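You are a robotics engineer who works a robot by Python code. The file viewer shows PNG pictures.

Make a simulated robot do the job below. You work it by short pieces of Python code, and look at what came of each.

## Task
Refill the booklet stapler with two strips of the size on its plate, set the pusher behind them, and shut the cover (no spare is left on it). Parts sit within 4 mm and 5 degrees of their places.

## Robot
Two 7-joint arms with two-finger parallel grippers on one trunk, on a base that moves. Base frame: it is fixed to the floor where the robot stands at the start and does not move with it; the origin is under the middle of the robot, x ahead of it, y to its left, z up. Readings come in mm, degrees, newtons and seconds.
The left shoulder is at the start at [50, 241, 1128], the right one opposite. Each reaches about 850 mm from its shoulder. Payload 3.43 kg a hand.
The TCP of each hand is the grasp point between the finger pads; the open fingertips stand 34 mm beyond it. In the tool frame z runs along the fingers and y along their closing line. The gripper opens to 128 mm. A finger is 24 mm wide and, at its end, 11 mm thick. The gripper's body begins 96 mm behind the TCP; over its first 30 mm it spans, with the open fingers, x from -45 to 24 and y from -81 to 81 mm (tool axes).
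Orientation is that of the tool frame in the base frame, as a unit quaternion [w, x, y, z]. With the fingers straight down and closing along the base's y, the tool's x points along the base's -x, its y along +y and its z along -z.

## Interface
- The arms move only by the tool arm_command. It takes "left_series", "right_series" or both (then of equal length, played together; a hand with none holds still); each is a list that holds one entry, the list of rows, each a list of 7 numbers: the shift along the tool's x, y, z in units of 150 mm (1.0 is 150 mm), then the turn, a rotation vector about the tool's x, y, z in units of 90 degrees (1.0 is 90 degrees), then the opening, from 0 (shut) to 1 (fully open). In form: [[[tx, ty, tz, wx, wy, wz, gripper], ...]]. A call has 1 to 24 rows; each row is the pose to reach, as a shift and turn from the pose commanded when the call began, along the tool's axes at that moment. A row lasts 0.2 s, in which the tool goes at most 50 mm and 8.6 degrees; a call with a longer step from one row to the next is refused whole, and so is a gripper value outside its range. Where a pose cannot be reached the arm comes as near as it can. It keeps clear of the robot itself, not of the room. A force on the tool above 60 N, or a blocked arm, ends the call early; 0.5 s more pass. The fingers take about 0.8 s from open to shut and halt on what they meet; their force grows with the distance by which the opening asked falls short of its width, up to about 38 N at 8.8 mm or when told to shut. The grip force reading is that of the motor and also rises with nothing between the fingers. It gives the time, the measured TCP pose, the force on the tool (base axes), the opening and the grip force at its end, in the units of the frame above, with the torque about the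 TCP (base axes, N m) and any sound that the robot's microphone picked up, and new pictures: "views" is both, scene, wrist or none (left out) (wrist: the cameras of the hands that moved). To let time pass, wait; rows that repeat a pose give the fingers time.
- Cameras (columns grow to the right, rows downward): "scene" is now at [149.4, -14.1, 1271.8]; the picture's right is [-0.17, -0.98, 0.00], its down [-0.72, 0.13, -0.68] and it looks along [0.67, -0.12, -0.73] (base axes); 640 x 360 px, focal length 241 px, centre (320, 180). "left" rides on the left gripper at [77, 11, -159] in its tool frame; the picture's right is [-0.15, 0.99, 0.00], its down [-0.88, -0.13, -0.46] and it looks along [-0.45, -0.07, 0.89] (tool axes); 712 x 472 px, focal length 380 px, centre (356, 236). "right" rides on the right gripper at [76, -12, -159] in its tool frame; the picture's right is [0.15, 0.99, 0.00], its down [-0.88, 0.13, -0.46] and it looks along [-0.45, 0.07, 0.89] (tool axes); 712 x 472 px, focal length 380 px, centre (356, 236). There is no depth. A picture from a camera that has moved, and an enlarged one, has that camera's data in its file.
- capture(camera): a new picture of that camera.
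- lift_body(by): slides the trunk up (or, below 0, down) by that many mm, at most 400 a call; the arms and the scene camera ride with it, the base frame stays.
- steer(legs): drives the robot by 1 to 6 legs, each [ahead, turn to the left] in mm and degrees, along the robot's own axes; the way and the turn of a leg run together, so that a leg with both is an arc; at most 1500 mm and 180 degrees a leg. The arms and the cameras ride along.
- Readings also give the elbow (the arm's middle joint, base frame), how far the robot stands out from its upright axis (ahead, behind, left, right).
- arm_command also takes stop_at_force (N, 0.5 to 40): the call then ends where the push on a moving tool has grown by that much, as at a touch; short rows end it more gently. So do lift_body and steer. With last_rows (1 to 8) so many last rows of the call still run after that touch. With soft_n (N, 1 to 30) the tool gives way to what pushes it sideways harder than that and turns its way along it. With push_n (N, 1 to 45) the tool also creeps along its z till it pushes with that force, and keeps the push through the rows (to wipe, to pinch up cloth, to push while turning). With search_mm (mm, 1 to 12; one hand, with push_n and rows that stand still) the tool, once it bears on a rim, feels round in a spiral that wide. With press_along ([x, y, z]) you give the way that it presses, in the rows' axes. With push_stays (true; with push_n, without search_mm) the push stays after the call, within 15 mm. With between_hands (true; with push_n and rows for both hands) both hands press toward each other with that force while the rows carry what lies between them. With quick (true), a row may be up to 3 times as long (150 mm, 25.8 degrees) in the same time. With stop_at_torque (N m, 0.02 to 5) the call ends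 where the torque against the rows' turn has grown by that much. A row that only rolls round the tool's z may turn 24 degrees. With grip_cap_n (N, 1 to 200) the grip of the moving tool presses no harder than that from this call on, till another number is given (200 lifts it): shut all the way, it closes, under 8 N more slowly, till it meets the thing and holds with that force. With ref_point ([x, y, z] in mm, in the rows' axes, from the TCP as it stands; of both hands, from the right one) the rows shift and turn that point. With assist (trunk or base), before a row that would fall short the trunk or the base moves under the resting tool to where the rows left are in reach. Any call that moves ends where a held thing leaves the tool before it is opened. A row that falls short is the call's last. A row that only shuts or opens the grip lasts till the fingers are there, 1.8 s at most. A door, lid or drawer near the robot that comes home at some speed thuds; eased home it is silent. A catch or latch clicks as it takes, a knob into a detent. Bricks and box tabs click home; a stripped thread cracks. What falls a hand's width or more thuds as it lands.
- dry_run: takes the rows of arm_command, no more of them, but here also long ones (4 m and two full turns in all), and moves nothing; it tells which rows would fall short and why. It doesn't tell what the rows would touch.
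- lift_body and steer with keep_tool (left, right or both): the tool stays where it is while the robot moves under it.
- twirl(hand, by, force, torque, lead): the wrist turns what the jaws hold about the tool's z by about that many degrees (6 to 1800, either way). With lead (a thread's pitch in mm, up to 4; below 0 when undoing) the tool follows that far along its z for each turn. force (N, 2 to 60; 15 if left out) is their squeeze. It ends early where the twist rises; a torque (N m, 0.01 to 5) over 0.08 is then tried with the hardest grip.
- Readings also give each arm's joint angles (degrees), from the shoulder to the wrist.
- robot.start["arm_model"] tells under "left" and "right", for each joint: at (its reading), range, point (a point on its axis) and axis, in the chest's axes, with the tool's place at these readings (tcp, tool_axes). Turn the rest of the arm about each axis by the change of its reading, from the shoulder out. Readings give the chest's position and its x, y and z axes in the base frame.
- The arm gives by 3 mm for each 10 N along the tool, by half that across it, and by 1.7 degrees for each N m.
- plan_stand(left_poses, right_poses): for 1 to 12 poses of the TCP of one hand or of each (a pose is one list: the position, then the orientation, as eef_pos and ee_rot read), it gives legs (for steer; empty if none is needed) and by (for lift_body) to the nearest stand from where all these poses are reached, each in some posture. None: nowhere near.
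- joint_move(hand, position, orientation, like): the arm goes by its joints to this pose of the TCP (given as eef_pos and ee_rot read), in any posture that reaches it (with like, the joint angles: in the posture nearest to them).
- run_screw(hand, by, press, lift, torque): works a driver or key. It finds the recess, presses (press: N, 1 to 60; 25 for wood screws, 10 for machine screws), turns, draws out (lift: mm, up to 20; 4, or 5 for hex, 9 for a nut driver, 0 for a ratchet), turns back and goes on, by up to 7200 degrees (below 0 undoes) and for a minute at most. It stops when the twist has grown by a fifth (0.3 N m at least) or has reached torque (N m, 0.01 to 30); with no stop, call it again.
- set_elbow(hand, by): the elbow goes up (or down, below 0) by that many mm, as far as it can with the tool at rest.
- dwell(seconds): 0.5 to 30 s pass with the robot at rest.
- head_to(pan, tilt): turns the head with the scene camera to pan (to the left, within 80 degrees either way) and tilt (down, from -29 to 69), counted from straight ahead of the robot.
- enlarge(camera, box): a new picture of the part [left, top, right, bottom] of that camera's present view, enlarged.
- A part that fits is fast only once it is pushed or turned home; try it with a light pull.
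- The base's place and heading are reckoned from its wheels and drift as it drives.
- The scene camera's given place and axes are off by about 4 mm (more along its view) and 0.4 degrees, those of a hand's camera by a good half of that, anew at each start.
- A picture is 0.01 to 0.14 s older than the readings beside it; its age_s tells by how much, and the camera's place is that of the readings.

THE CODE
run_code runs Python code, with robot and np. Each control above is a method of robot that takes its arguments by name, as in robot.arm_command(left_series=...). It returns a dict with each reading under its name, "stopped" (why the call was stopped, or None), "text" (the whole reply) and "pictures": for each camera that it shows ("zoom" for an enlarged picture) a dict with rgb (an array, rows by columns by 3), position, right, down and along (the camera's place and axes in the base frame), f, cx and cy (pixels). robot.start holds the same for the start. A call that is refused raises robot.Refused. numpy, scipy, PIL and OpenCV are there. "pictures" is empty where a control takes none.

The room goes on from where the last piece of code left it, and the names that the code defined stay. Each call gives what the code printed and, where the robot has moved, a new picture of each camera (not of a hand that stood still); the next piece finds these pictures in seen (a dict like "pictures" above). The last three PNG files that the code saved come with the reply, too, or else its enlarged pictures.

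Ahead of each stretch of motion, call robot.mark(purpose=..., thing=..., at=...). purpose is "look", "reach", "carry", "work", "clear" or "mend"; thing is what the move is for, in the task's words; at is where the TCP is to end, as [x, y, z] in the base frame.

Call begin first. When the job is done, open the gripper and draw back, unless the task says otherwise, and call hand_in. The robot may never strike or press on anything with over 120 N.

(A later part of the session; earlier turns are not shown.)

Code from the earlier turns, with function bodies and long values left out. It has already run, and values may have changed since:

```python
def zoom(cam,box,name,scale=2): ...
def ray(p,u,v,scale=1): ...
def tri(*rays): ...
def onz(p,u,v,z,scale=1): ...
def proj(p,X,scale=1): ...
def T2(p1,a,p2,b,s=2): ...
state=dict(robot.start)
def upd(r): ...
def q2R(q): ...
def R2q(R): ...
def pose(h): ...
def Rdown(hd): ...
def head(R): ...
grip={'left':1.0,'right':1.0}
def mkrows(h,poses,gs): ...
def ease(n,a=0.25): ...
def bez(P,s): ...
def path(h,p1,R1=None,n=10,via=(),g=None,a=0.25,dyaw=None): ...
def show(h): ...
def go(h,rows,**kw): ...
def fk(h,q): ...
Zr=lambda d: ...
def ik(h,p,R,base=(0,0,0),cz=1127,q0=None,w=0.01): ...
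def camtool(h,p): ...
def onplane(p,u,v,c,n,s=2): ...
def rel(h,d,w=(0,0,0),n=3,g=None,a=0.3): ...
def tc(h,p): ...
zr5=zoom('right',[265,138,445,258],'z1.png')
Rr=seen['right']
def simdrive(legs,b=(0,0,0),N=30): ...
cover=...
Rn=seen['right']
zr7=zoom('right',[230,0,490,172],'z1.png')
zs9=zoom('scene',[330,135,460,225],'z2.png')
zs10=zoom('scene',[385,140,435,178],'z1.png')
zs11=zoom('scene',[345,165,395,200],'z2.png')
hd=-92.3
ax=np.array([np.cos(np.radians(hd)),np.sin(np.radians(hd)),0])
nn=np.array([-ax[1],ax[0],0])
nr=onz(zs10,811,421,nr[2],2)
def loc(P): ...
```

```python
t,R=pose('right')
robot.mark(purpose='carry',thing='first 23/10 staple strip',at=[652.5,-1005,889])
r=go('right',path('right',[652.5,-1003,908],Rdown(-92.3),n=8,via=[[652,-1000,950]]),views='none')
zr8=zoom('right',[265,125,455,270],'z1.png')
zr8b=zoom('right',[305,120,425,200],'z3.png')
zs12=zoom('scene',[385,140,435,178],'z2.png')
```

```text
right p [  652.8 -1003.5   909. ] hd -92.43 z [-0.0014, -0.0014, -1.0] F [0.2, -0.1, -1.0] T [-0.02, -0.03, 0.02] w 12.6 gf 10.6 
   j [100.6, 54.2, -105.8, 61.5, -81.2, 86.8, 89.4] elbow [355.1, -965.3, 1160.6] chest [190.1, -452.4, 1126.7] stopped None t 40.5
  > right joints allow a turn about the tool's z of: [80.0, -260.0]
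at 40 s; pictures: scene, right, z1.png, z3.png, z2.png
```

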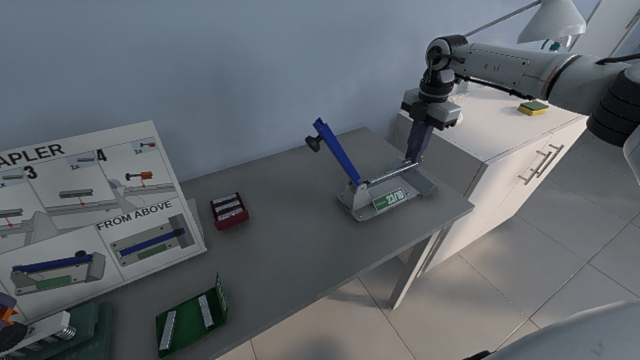

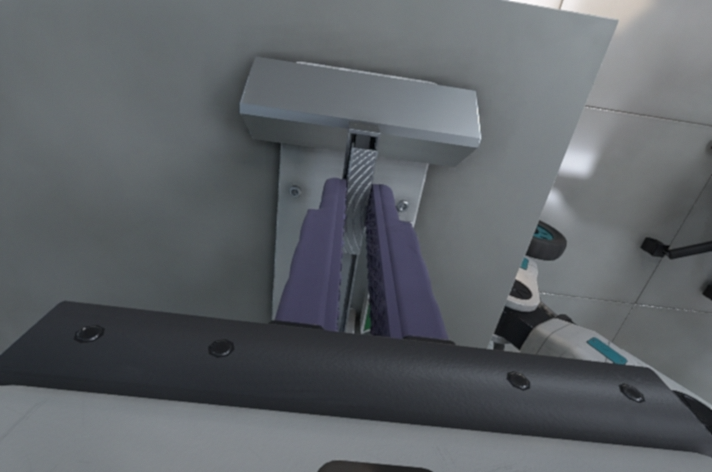

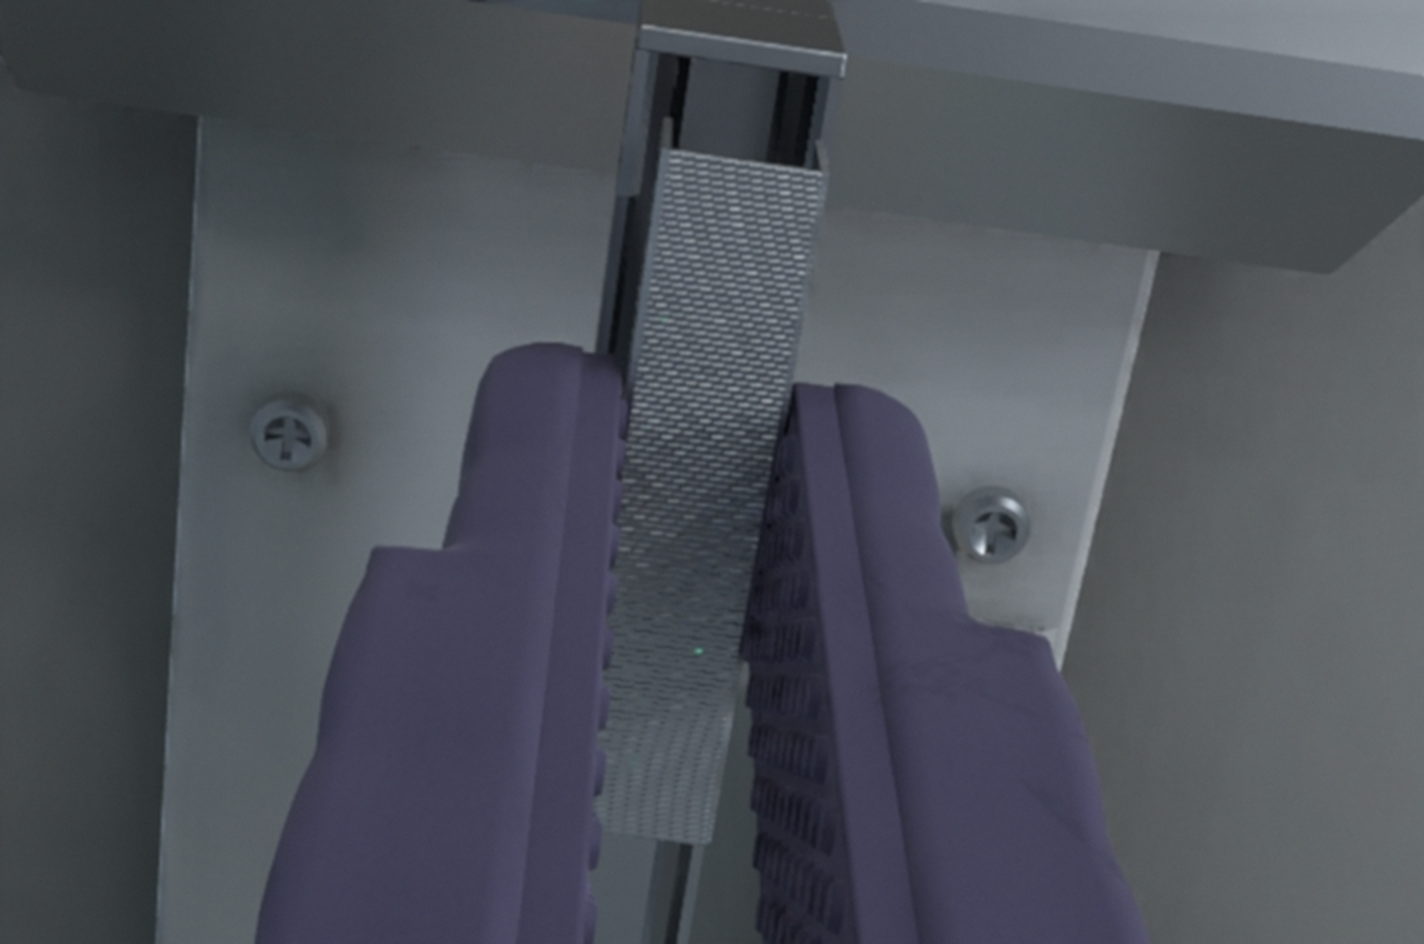

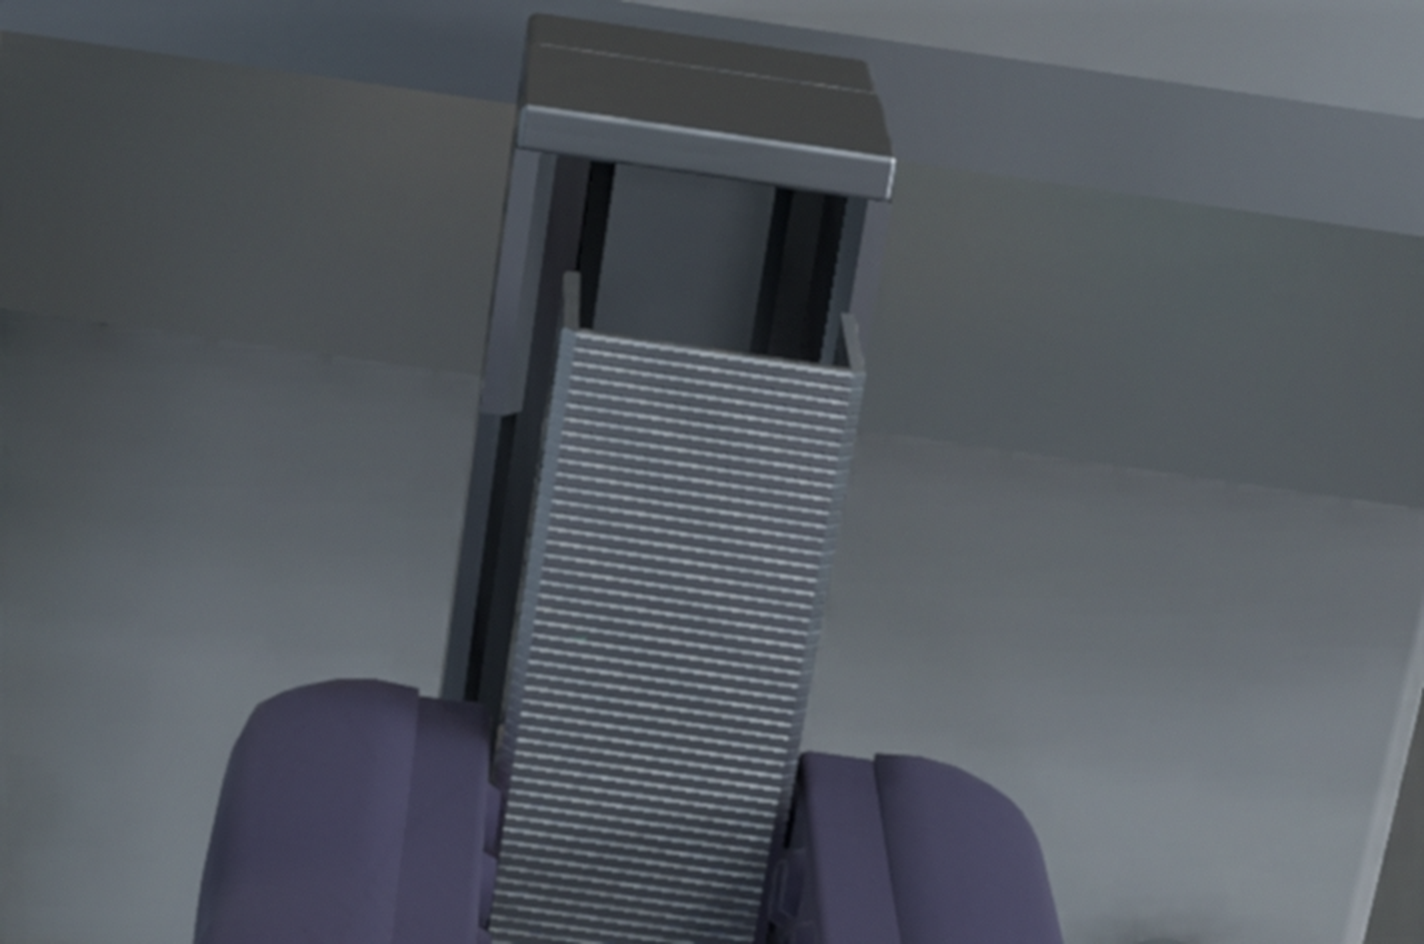

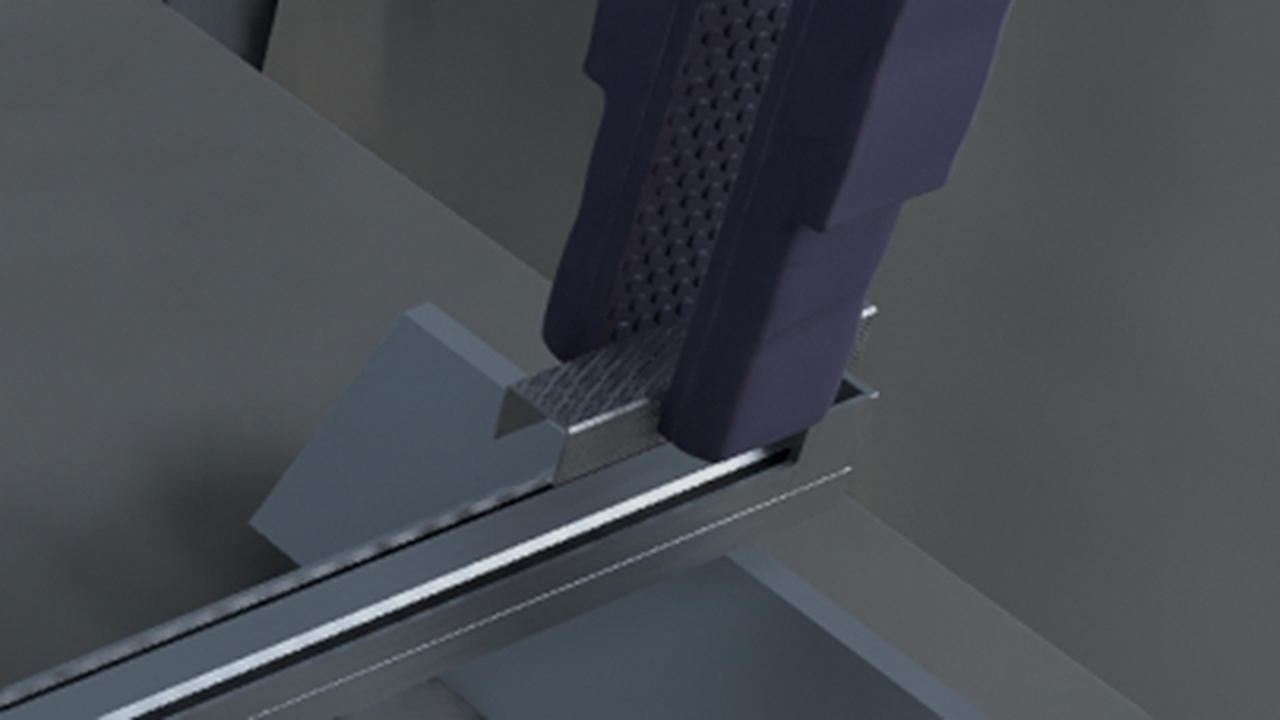

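```python
a=T2(zr8b,(864,374),zs12,(877,309));b=T2(zr8b,(895,158),zs12,(878,395));c=T2(zr8,(712,844),zs12,(569,431));print(a,b,c,b[0]-a[0])
p=tc('right',zr8b);q=tc('right',zr8)
for zt in (27.5,29):
    dz=a[0][2]-b[0][2]
    s1,s2=onz(p,562,328,zt,2),onz(p,864,374,zt,2);s3=onz(q,712,844,zt,2)
    print('strip',s1,s2,s3,'legs',onz(p,565,271,zt+10,2),onz(p,855,315,zt+10,2))
    print('box',onz(p,520,104,zt+dz,2),onz(p,895,158,zt+dz,2),'inner',onz(p,515,147,zt+dz,2),onz(p,891,201,zt+dz,2),'rear',onz(p,479,412,zt+dz,2))
    print('wall',onz(p,441,695,zt+dz+8.4,2),onz(q,703,848,zt+dz+8.4,2),onz(q,688,940,zt+dz+8.4,2))
    print('rail',onz(p,615,166,zt+dz+6,2),onz(p,776,190,zt+dz+6,2),onz(p,594,328,zt+dz+6,2),onz(p,751,350,zt+dz+6,2),onz(q,658,843,zt+dz+6,2),onz(q,643,940,zt+dz+6,2))
    print('screws',onz(q,287,437,zt+dz+68,2),onz(q,993,529,zt+dz+68,2))
```

```text
(array([  645.01, -1032.57,   880.38]), array([1.9, 1.9])) (array([  643.47, -1038.12,   863.42]), array([2., 2.])) (array([ 647.56, -972.58,  879.93]), array([2.1, 2.1])) [ -1.54  -5.55 -16.96]
strip [29.83 -6.06 27.5 ] [29.78  6.77 27.5 ] [-29.65   6.95  27.5 ] legs [29.85 -6.01 37.5 ] [29.82  6.89 37.5 ]
box [35.28 -8.87 44.46] [35.4   8.09 44.46] inner [33.37 -8.83 44.46] [33.49  8.25 44.46] rear [21.22 -8.81 44.46]
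wall [ 4.67 -8.65 52.86] [-44.59   8.62  52.86] [-55.39   8.74  52.86]
rail [31.93 -4.07 50.46] [31.95  3.47 50.46] [24.36 -3.93 50.46] [24.42  3.53 50.46] [-43.32   3.96  50.46] [-54.56   4.07  50.46]
screws [-31.09 -42.02 112.46] [-30.33  41.67 112.46]
strip [29.46 -6.02 29.  ] [29.41  6.91 29.  ] [-30.5   7.1  29. ] legs [29.5  -5.97 39.  ] [29.47  7.03 39.  ]
box [34.97 -8.86 45.96] [35.1   8.23 45.96] inner [33.06 -8.81 45.96] [33.18  8.39 45.96] rear [20.82 -8.79 45.96]
wall [ 4.16 -8.63 54.36] [-45.45   8.76  54.36] [-56.32   8.88  54.36]
rail [31.62 -4.02 51.96] [31.63  3.57 51.96] [23.99 -3.88 51.96] [24.05  3.64 51.96] [-44.17   4.07  51.96] [-55.5    4.18  51.96]
screws [-31.68 -42.19 113.96] [-30.92  41.96 113.96]
at 40 s; pictures: none, as the robot has not moved
```

```python
def rws(h,L,g=None):
    g=grip[h] if g is None else g
    return [[*(np.array(x[:3],float)/150).tolist(),*(np.array(x[3:6] if len(x)>3 else (0,0,0),float)/90).tolist(),float(x[6] if len(x)>6 else g)] for x in L]
r=go('right',rws('right',[(1.2,-0.6,2.5,0,0,-0.2),(1.6,-0.6,6,0,0,-0.2),(1.6,-0.6,9,0,0,-0.2),(1.6,-0.6,12,0,0,-0.2),(1.6,-0.6,14,0,0,-0.2),(1.6,-0.6,16,0,0,-0.2),(1.6,-0.6,17.5,0,0,-0.2)]),views='none',stop_at_force=3)
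zr9=zoom('right',[265,125,455,270],'z1.png')
zr9b=zoom('right',[305,120,425,200],'z3.png')
zs13=zoom('scene',[385,140,435,178],'z2.png')
```

```text
right p [  651.8 -1005.5   890.3] hd -91.94 z [0.0, 0.0, -1.0] F [0.0, -0.2, -0.6] T [0.0, 0.02, -0.01] w 12.6 gf 10.9 
   j [98.5, 54.2, -105.8, 61.0, -81.3, 84.7, 88.5] elbow [356.6, -967.2, 1148.7] chest [190.0, -452.4, 1126.7] stopped None t 42.2
  > right joints allow a turn about the tool's z of: [80.0, -260.0]
at 42 s; pictures: scene, right, z1.png, z3.png, z2.png
```

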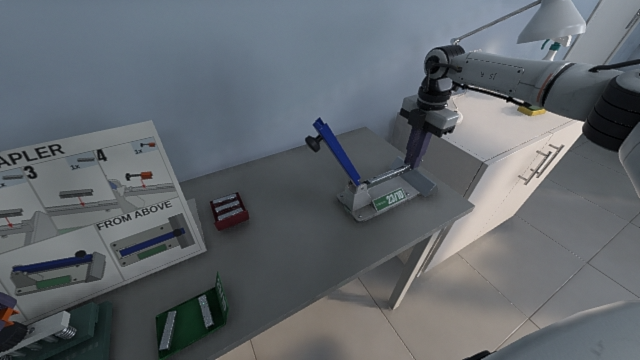

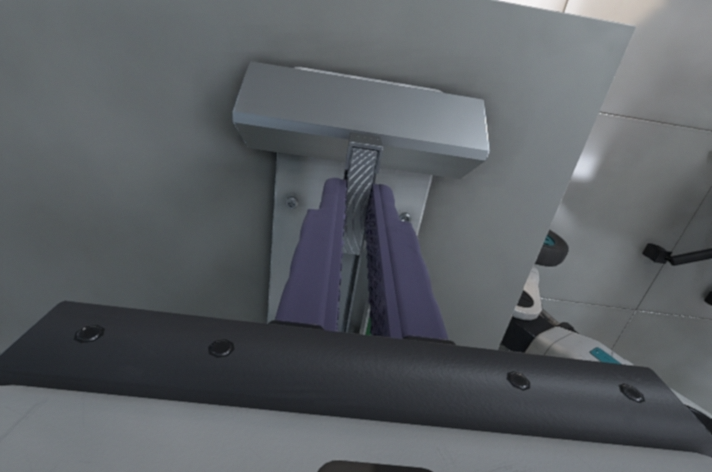

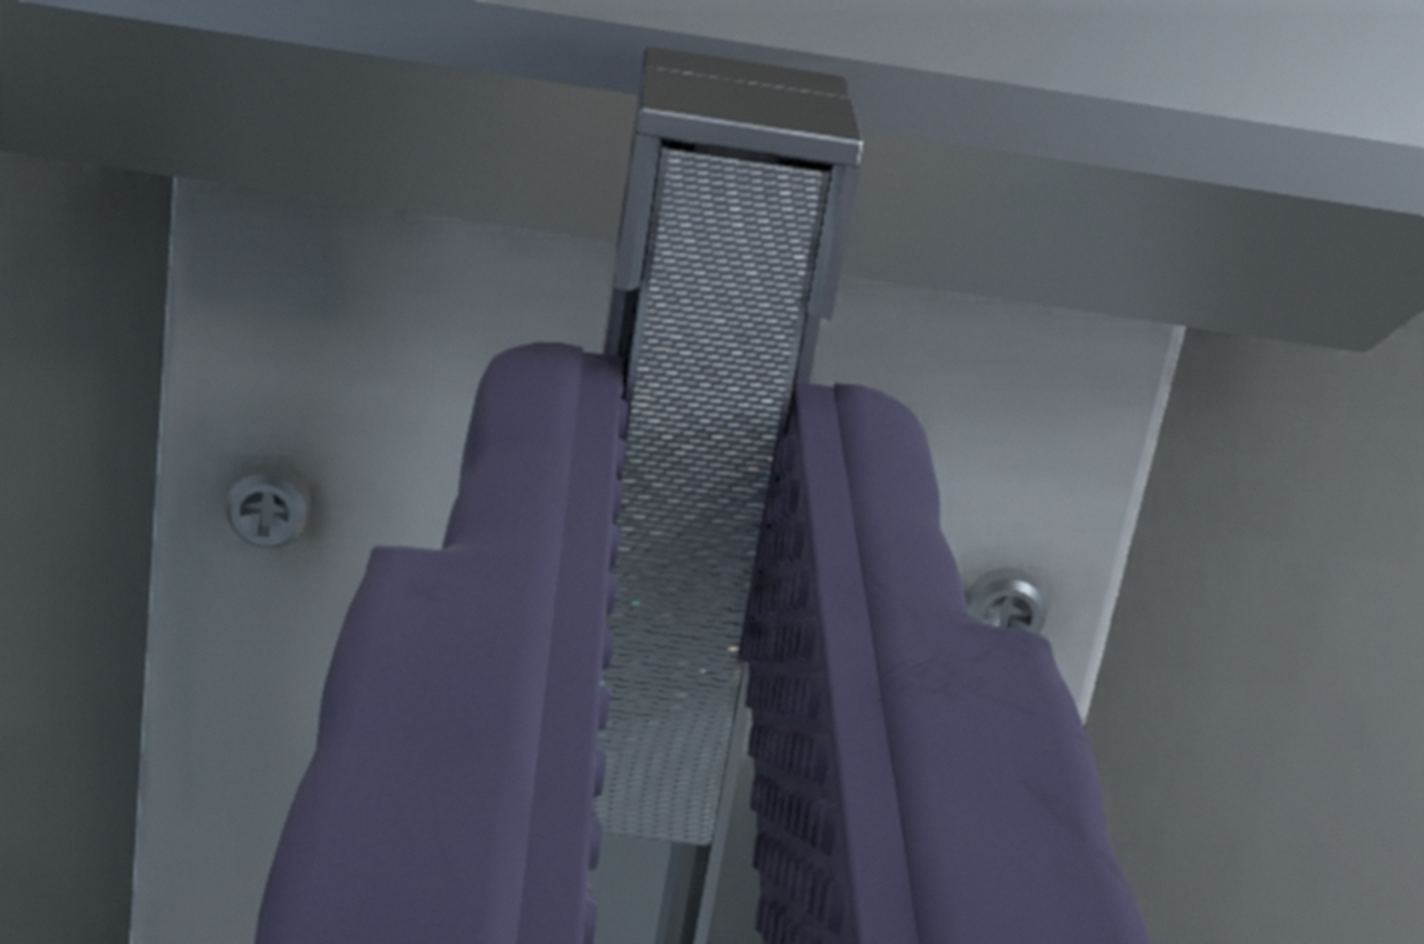

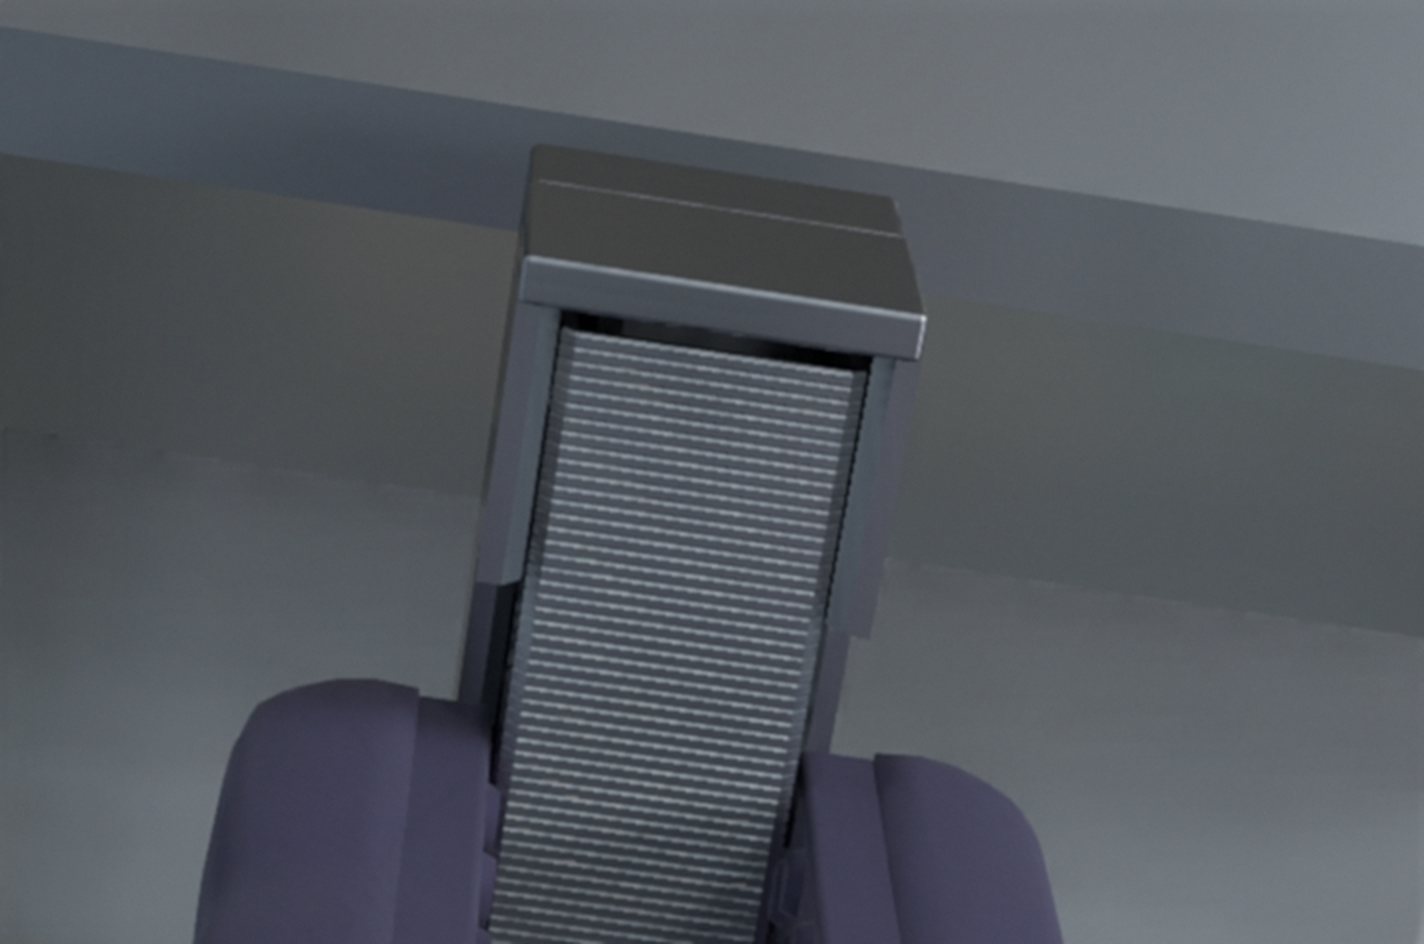

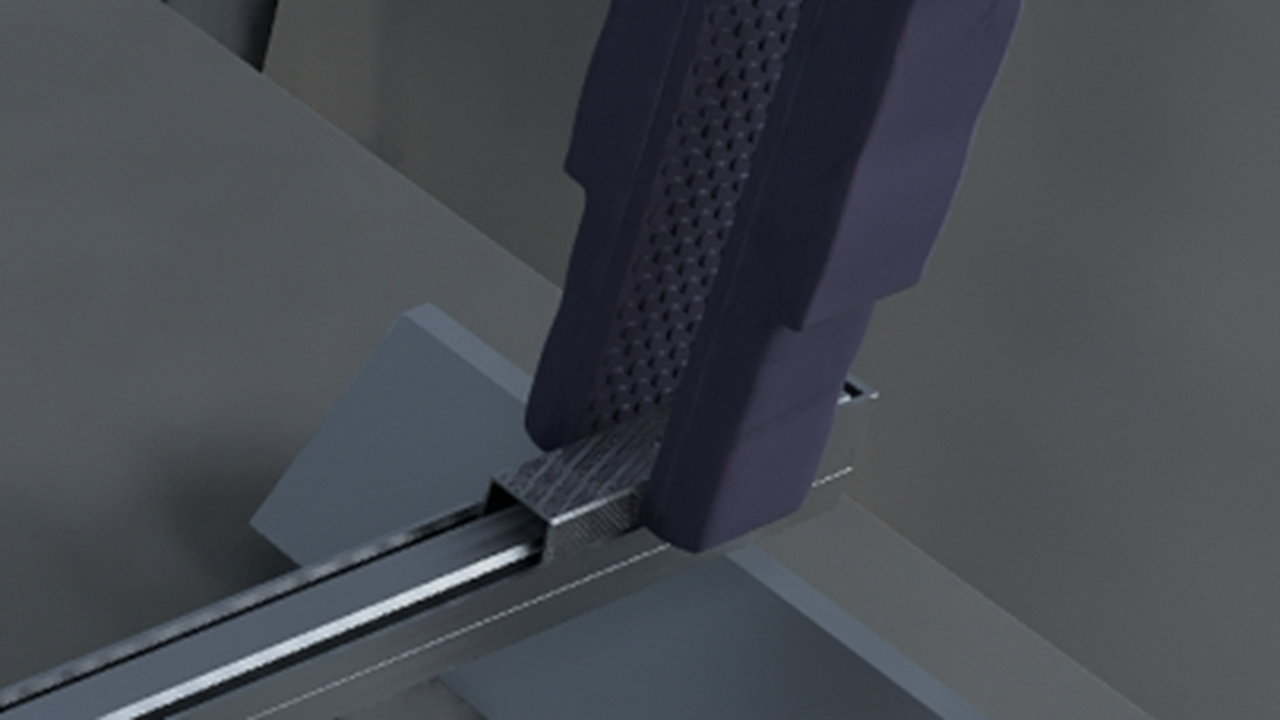

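```python
r=go('right',rws('right',[(0.5,0,0.5),(0.9,0,0.9)]),views='none',stop_at_force=3)
zr10a=zoom('right',[305,120,425,200],'z3.png',1)
t,R=pose('right');P1=(t.copy(),R.copy(),list(state['right_joint angles']))
robot.mark(purpose='clear',thing='first 23/10 staple strip',at=(t+[0,0,40]).tolist())
r=go('right',rws('right',[(0,0,0)],g=19.5/128),views='none',grip_cap_n=200)
zr10=zoom('right',[265,125,455,270],'z1.png')
zs14=zoom('scene',[385,140,435,178],'z2.png')
```

```text
right p [  651.8 -1005.6   890.3] hd -91.94 z [0.0, 0.0, -1.0] F [-0.6, -0.3, 1.5] T [0.01, 0.02, 0.02] w 12.6 gf 10.5 
   j [98.5, 54.3, -105.8, 61.0, -81.3, 84.6, 88.5] elbow [356.6, -967.2, 1148.7] chest [189.9, -452.3, 1126.8] stopped None t 42.8
  > right joints allow a turn about the tool's z of: [80.0, -260.0]
right p [  652.4 -1006.5   889.7] hd -91.94 z [-0.0014, -0.0014, -1.0] F [0.0, 0.9, 0.0] T [0.02, -0.02, -0.02] w 19.3 gf 0.0 
   j [98.4, 54.4, -105.8, 61.1, -81.4, 84.6, 88.4] elbow [356.6, -967.2, 1148.7] chest [190.0, -452.3, 1126.7] stopped None t 43.8
  > right joints allow a turn about the tool's z of: [80.0, -260.0]
at 44 s; pictures: scene, right, z3.png, z1.png, z2.png
```

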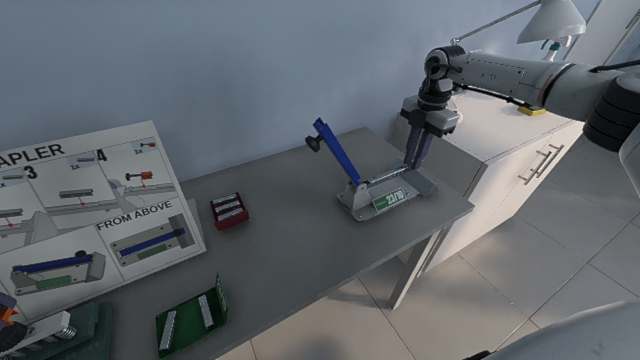

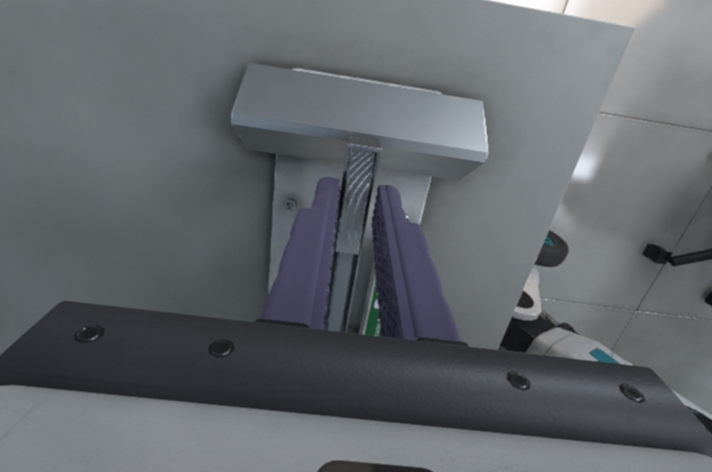

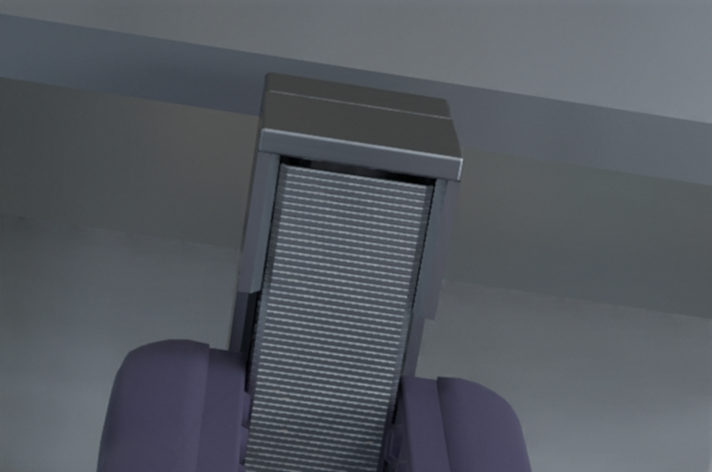

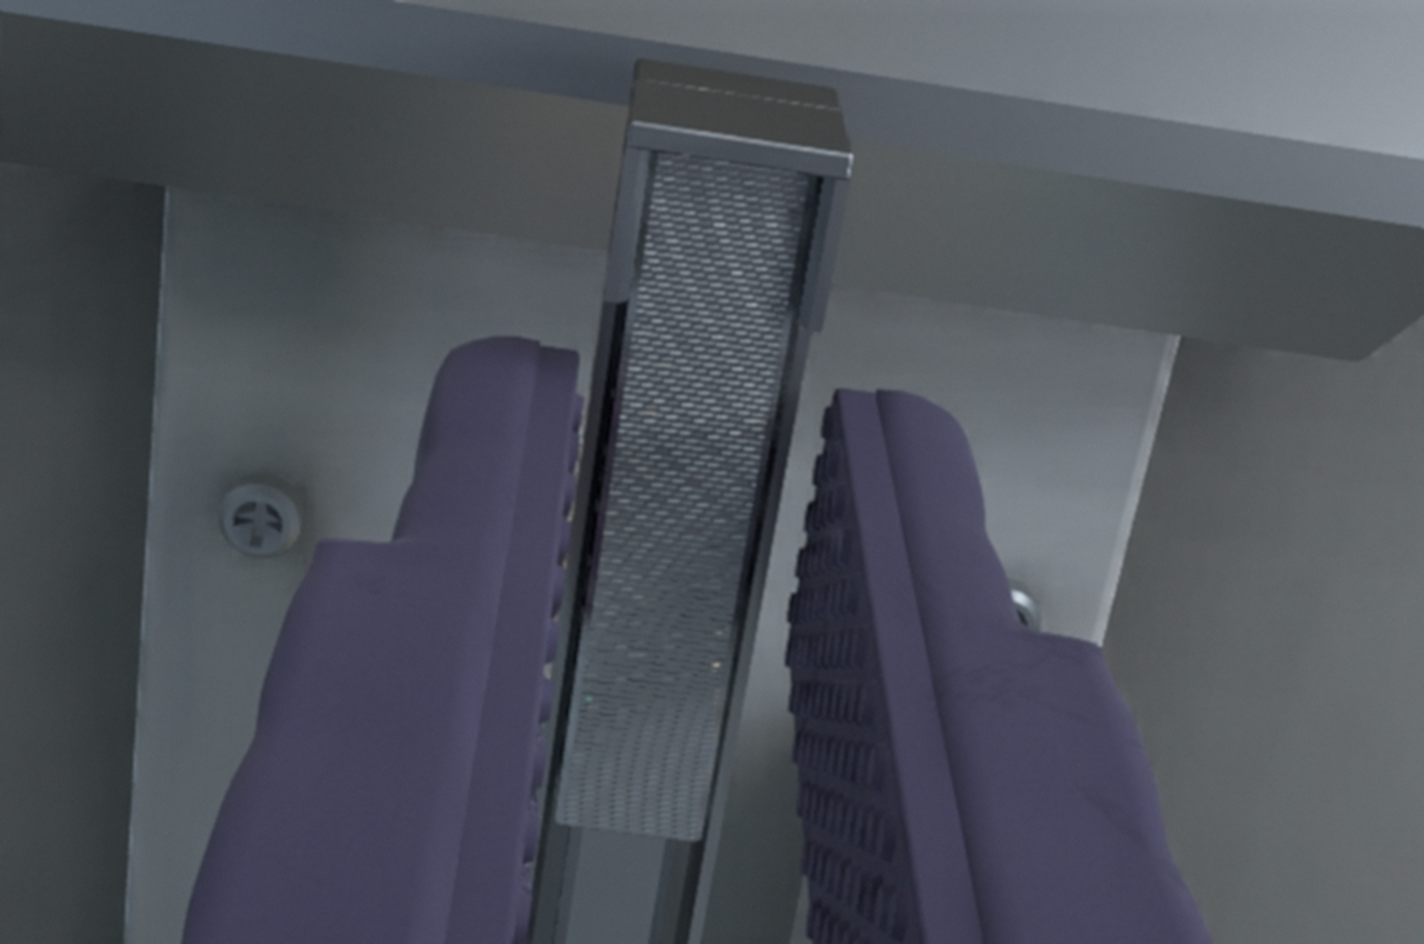

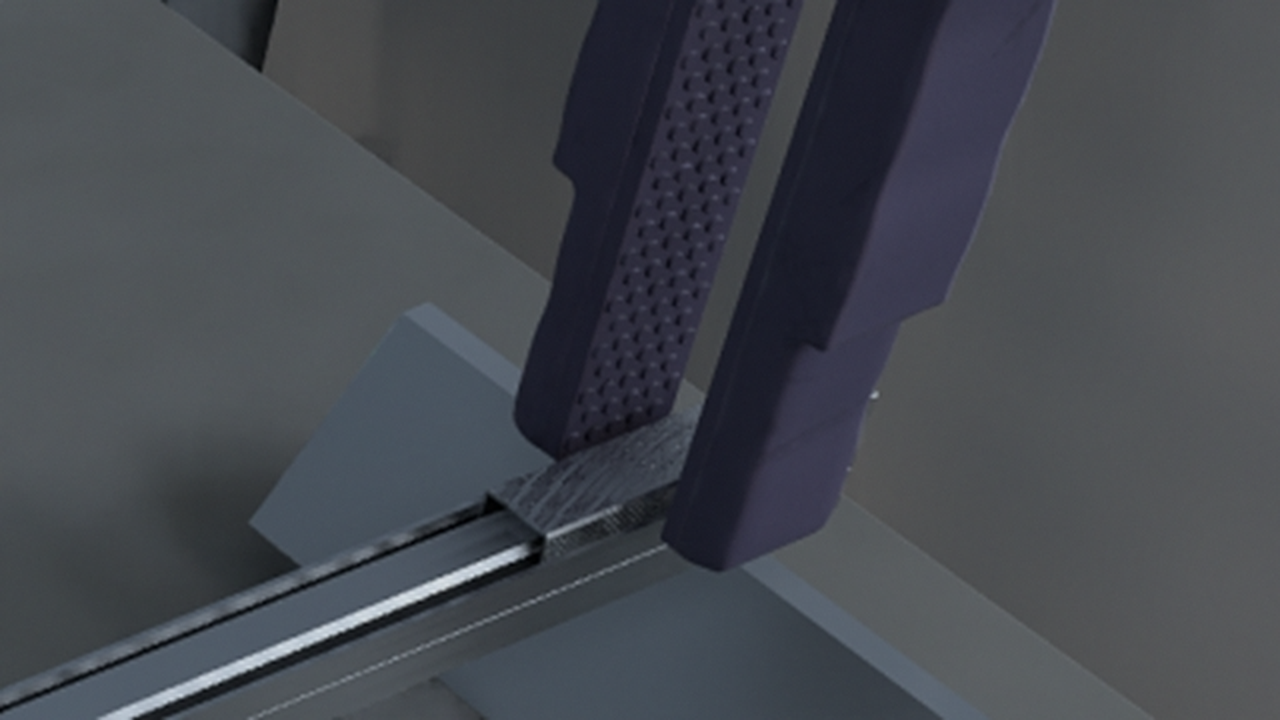

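```python
zs15=zoom('scene',[145,265,255,360],'z1.png')
for P in [(556.7,-414.1,789),(556.1,-401.7,789),(616.5,-400,789),(617.4,-412.8,789)]: print(proj(zs15,P,2))
t,R=pose('right')
s=ease(24,0.2)
ps=bez([t,t+[0,0,110],[430,-950,990],[400,-700,990],[450,-430,980],[585,-407,950],[585,-407,842]],s)
yaw=[93.5*np.clip((x-0.08)/0.8,0,1) for x in s]
for p,y in zip(ps,yaw):
    Rk=Zr(y)@R
    pts=np.array([p+Rk@np.array(v) for v in [(24,81,-110),(24,-81,-110),(-45,81,-110),(-45,-81,-110),(100,-12,-165),(0,0,34)]])
    print(p.round(0),round(y),np.linalg.norm(pts[:,None]-cover[None],axis=2).min().round(0))
rowsR=mkrows('right',[(p,Zr(y)@R) for p,y in zip(ps,yaw)],[19.5/128]*24)
rowsL=path('left',[539,-174,1115],n=12);rowsL+= [rowsL[-1]]*12
print(robot.dry_run(left_series=[rowsL],right_series=[rowsR])['text'])
```

```text
[718.95 484.  ]
[665.11 517.35]
[608.19 290.58]
[659.72 260.51]
[  652. -1006.   894.] 0 190.0
[  650. -1006.   907.] 0 190.0
[  640. -1002.   926.] 0 189.0
[ 619. -992.  946.] 1 187.0
[ 589. -971.  962.] 6 183.0
[ 559. -943.  972.] 13 167.0
[ 534. -910.  978.] 19 148.0
[ 512. -874.  981.] 25 137.0
[ 495. -836.  983.] 31 136.0
[ 482. -796.  984.] 37 126.0
[ 473. -755.  983.] 43 122.0
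[ 468. -713.  982.] 49 136.0
[ 466. -671.  979.] 55 141.0
[ 469. -629.  976.] 61 138.0
[ 475. -587.  972.] 67 152.0
[ 484. -547.  966.] 73 178.0
[ 498. -508.  957.] 80 197.0
[ 517. -472.  946.] 86 197.0
[ 539. -440.  929.] 92 202.0
[ 562. -419.  906.] 94 210.0
[ 577. -410.  880.] 94 215.0
[ 583. -407.  859.] 94 219.0
[ 585. -407.  846.] 94 223.0
[ 585. -407.  842.] 94 224.0
every row is in reach
at 44 s; pictures: scene, z1.png
```

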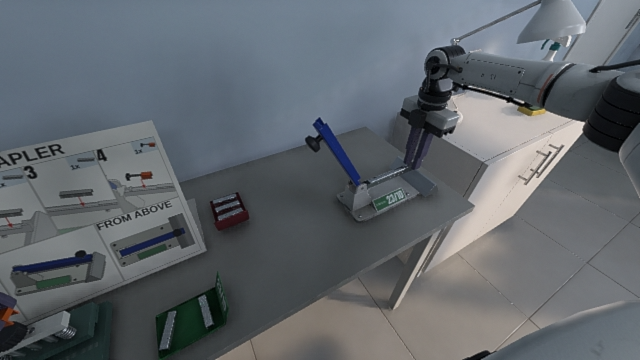

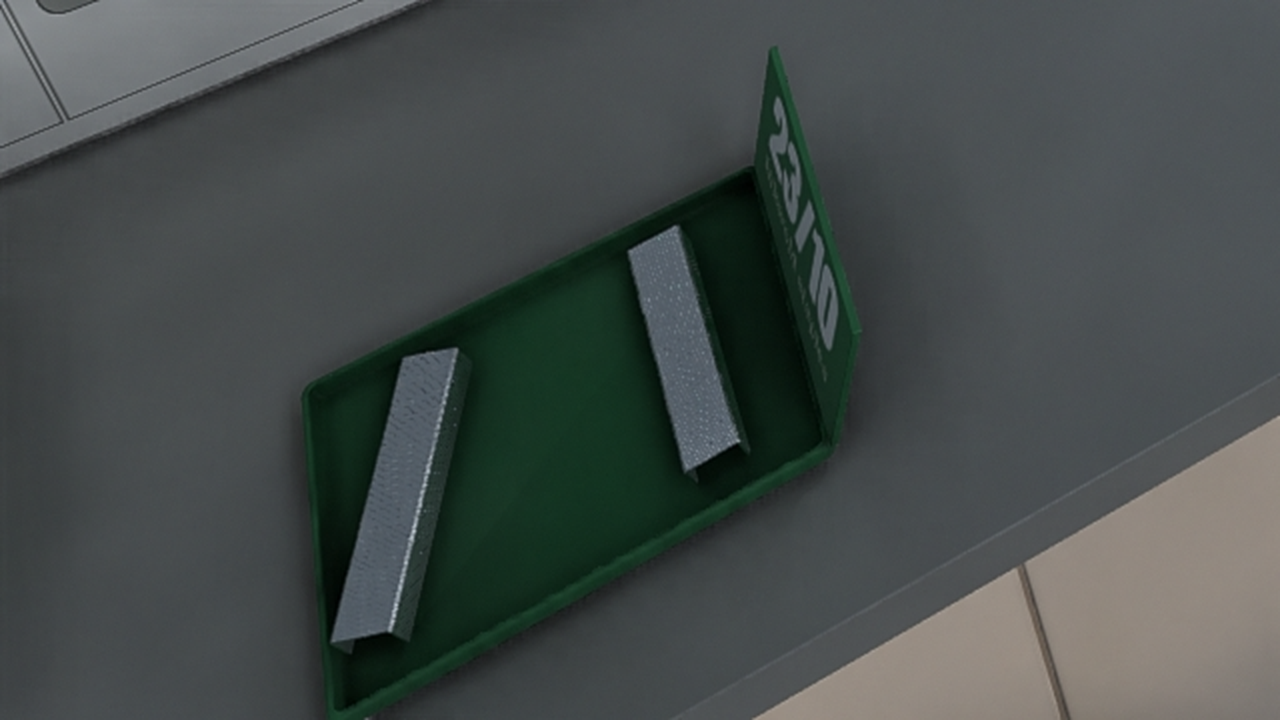

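```python
A=[onz(zs15,*a,790,2) for a in [(740,441),(685,473),(628,252),(678,225)]];print(A,np.mean(A,0))
Lc=robot.capture(camera='left')['pictures']['left']
Cc=np.mean([onz(Lc,*a,790) for a in [(283.5,25),(349,24),(349,40),(283.5,41)]],0);print('C by left',Cc,'by scene',np.mean([onz(zs15,*a,790,2) for a in [(403,357),(458,348),(392,631),(331,642)]],0),'before 588,-342.8')
ps=bez([t,t+[0,0,110],[430,-950,990],[400,-700,990],[450,-430,980],[587,-410,950],[587,-410,842]],s)
rowsR=mkrows('right',[(p,Zr(y)@R) for p,y in zip(ps,yaw)],[19.5/128]*24)
robot.mark(purpose='reach',thing='second 23/10 staple strip',at=[587,-410,820])
r=upd(robot.arm_command(left_series=[rowsL],right_series=[rowsR],views='none'));show('left');show('right')
zr11=zoom('right',[265,120,445,240],'z1.png')
zs16=zoom('scene',[160,260,250,340],'z2.png')
```

```text
[array([ 563.08, -420.74,  790.  ]), array([ 562.83, -407.93,  790.  ]), array([ 623.29, -406.43,  790.  ]), array([ 623.68, -418.96,  790.  ])] [ 593.22 -413.52  790.  ]
C by left [ 591.63 -355.17  790.  ] by scene [ 594.98 -349.15  790.  ] before 588,-342.8
left p [ 537.2 -174.5 1114.7] hd -102.18 z [-0.0013, 0.0016, -1.0] F [0.6, 0.0, -0.2] T [0.0, -0.02, 0.0] w 12.4 gf 13.5 
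   j [142.3, 72.4, -102.2, 118.4, -56.5, 115.1, -41.1] elbow [393.8, 51.1, 1214.2] chest [190.2, -453.6, 1128.6] stopped None t 48.8
right p [ 588.9 -409.3  841.7] hd 1.49 z [0.0021, -0.004, -1.0] F [0.2, 0.6, 0.2] T [-0.01, -0.01, 0.02] w 19.3 gf 0.1 
   j [94.3, -6.9, -103.9, 82.2, -83.8, 76.5, 77.2] elbow [511.9, -694.5, 1146.2] chest [190.2, -453.6, 1128.6] stopped None t 48.8
at 49 s; pictures: scene, right, left, z1.png, z2.png
```

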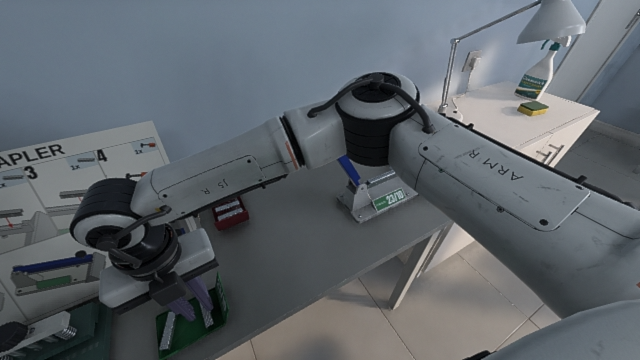

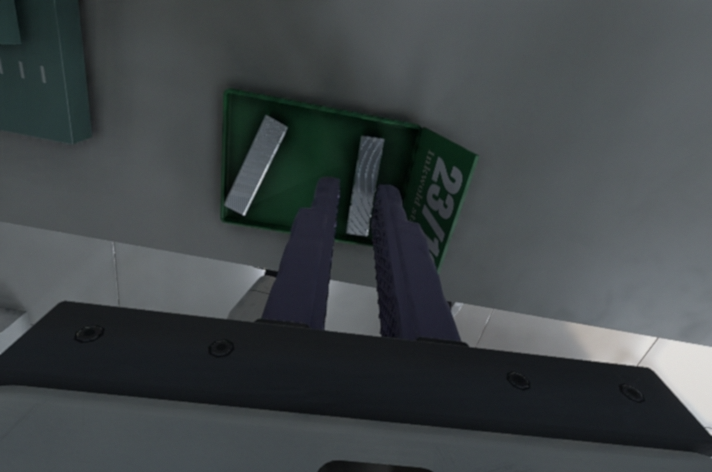

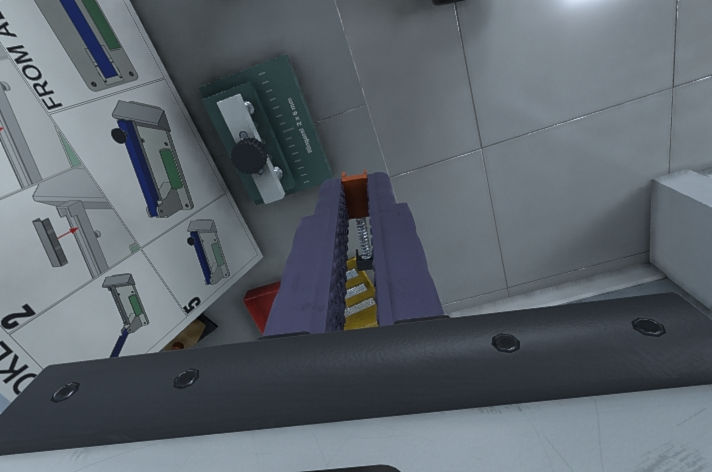

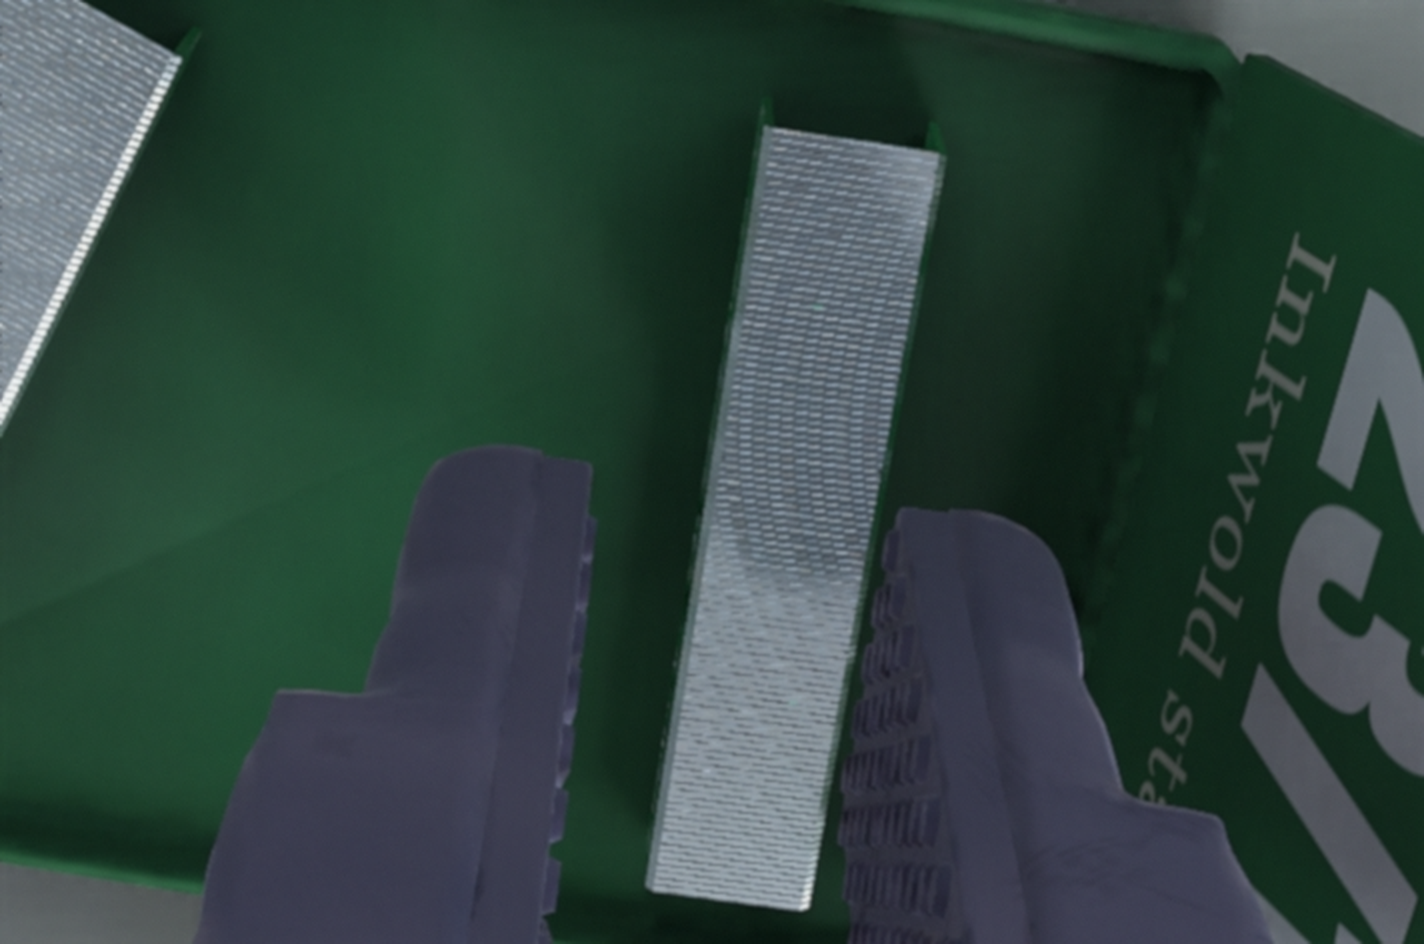

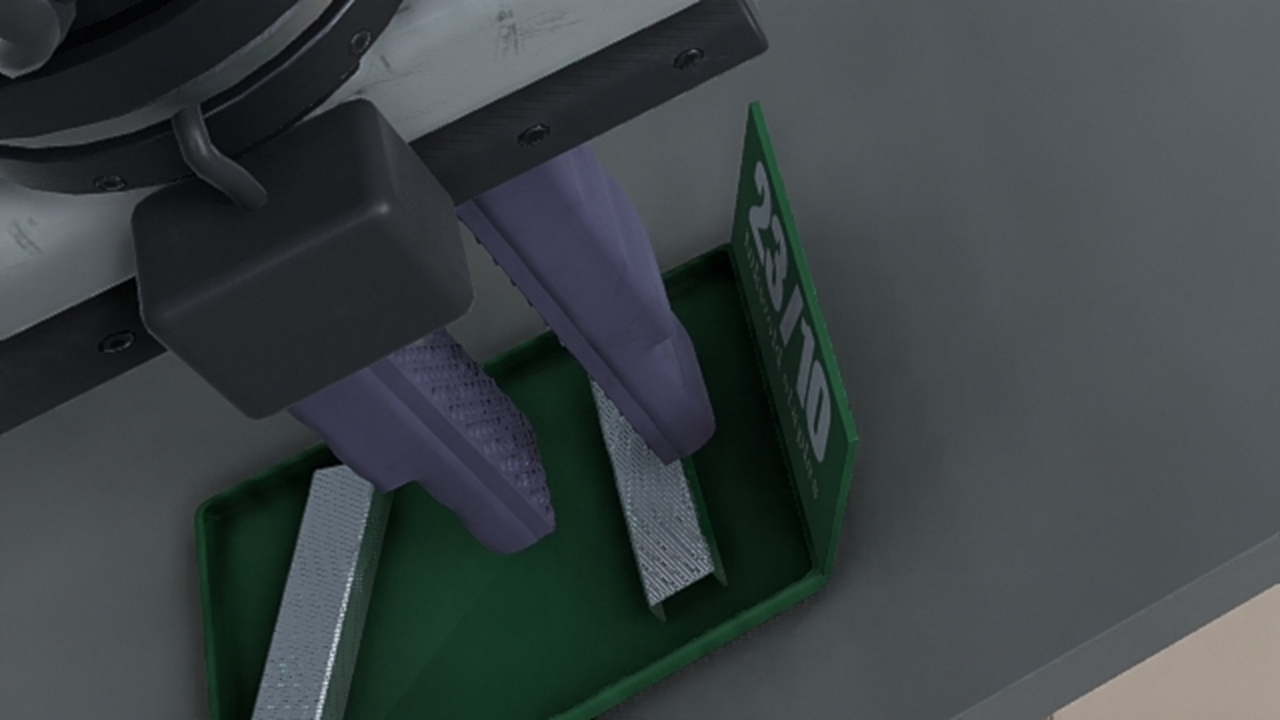

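```python
p=tc('right',zr11)
def fitz(p,pairs,L):
    f=lambda z:np.mean([np.linalg.norm(onz(p,*a,z,2)-onz(p,*b,z,2)) for a,b in pairs])-L
    from scipy.optimize import brentq
    return brentq(f,-50,300)
z=fitz(p,[((760,124),(646,887)),((945,155),(809,911))],60);C4=[onz(p,*a,z,2) for a in [(760,124),(945,155),(809,911),(646,887)]]
print(z,C4,'ref strip1',fitz(tc('right',zr5),[((894,108),(752,920))],60))
c=np.mean(C4,0);dv=(C4[0]+C4[1]-C4[2]-C4[3]);yw=np.degrees(np.arctan2(dv[1],dv[0]));print(c,yw)
dx,dy,dz,dw=c[0]-0.0,c[1]-0.5,z-30.5,yw+0.17
print(dx,dy,dz,dw)
r=go('right',rws('right',[(dx*.5,dy*.5,dz*.12,0,0,dw*.5),(dx,dy,dz*.33,0,0,dw),(dx,dy,dz*.55,0,0,dw),(dx,dy,dz*.75,0,0,dw),(dx,dy,dz*.92,0,0,dw),(dx,dy,dz,0,0,dw)]),views='none',stop_at_force=5)
zr12=zoom('right',[265,138,445,258],'z1.png')
zs17=zoom('scene',[160,260,250,340],'z2.png')
```

```text
50.96379448781262 [array([31.27, -1.57, 50.96]), array([31.06, 11.55, 50.96]), array([-28.94,  11.7 ,  50.96]), array([-28.73,  -1.32,  50.96])] ref strip1 28.702486014709635
[ 1.17  5.09 50.96] -0.1950915119381704
1.16680537342841 4.591777392177711 20.46379448781262 -0.025091511938170385
right p [ 591.7 -414.8  820.8] hd 1.49 z [0.004, -0.0019, -1.0] F [0.5, -0.8, -0.3] T [0.0, 0.01, 0.02] w 19.3 gf 0.0 
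   j [92.3, -6.6, -105.6, 81.6, -85.4, 74.7, 76.7] elbow [510.6, -692.8, 1135.0] chest [190.3, -453.6, 1128.6] stopped None t 50.4
  > right joints allow a turn about the tool's z of: [100.0, -240.0]
at 50 s; pictures: scene, right, z1.png, z2.png
```

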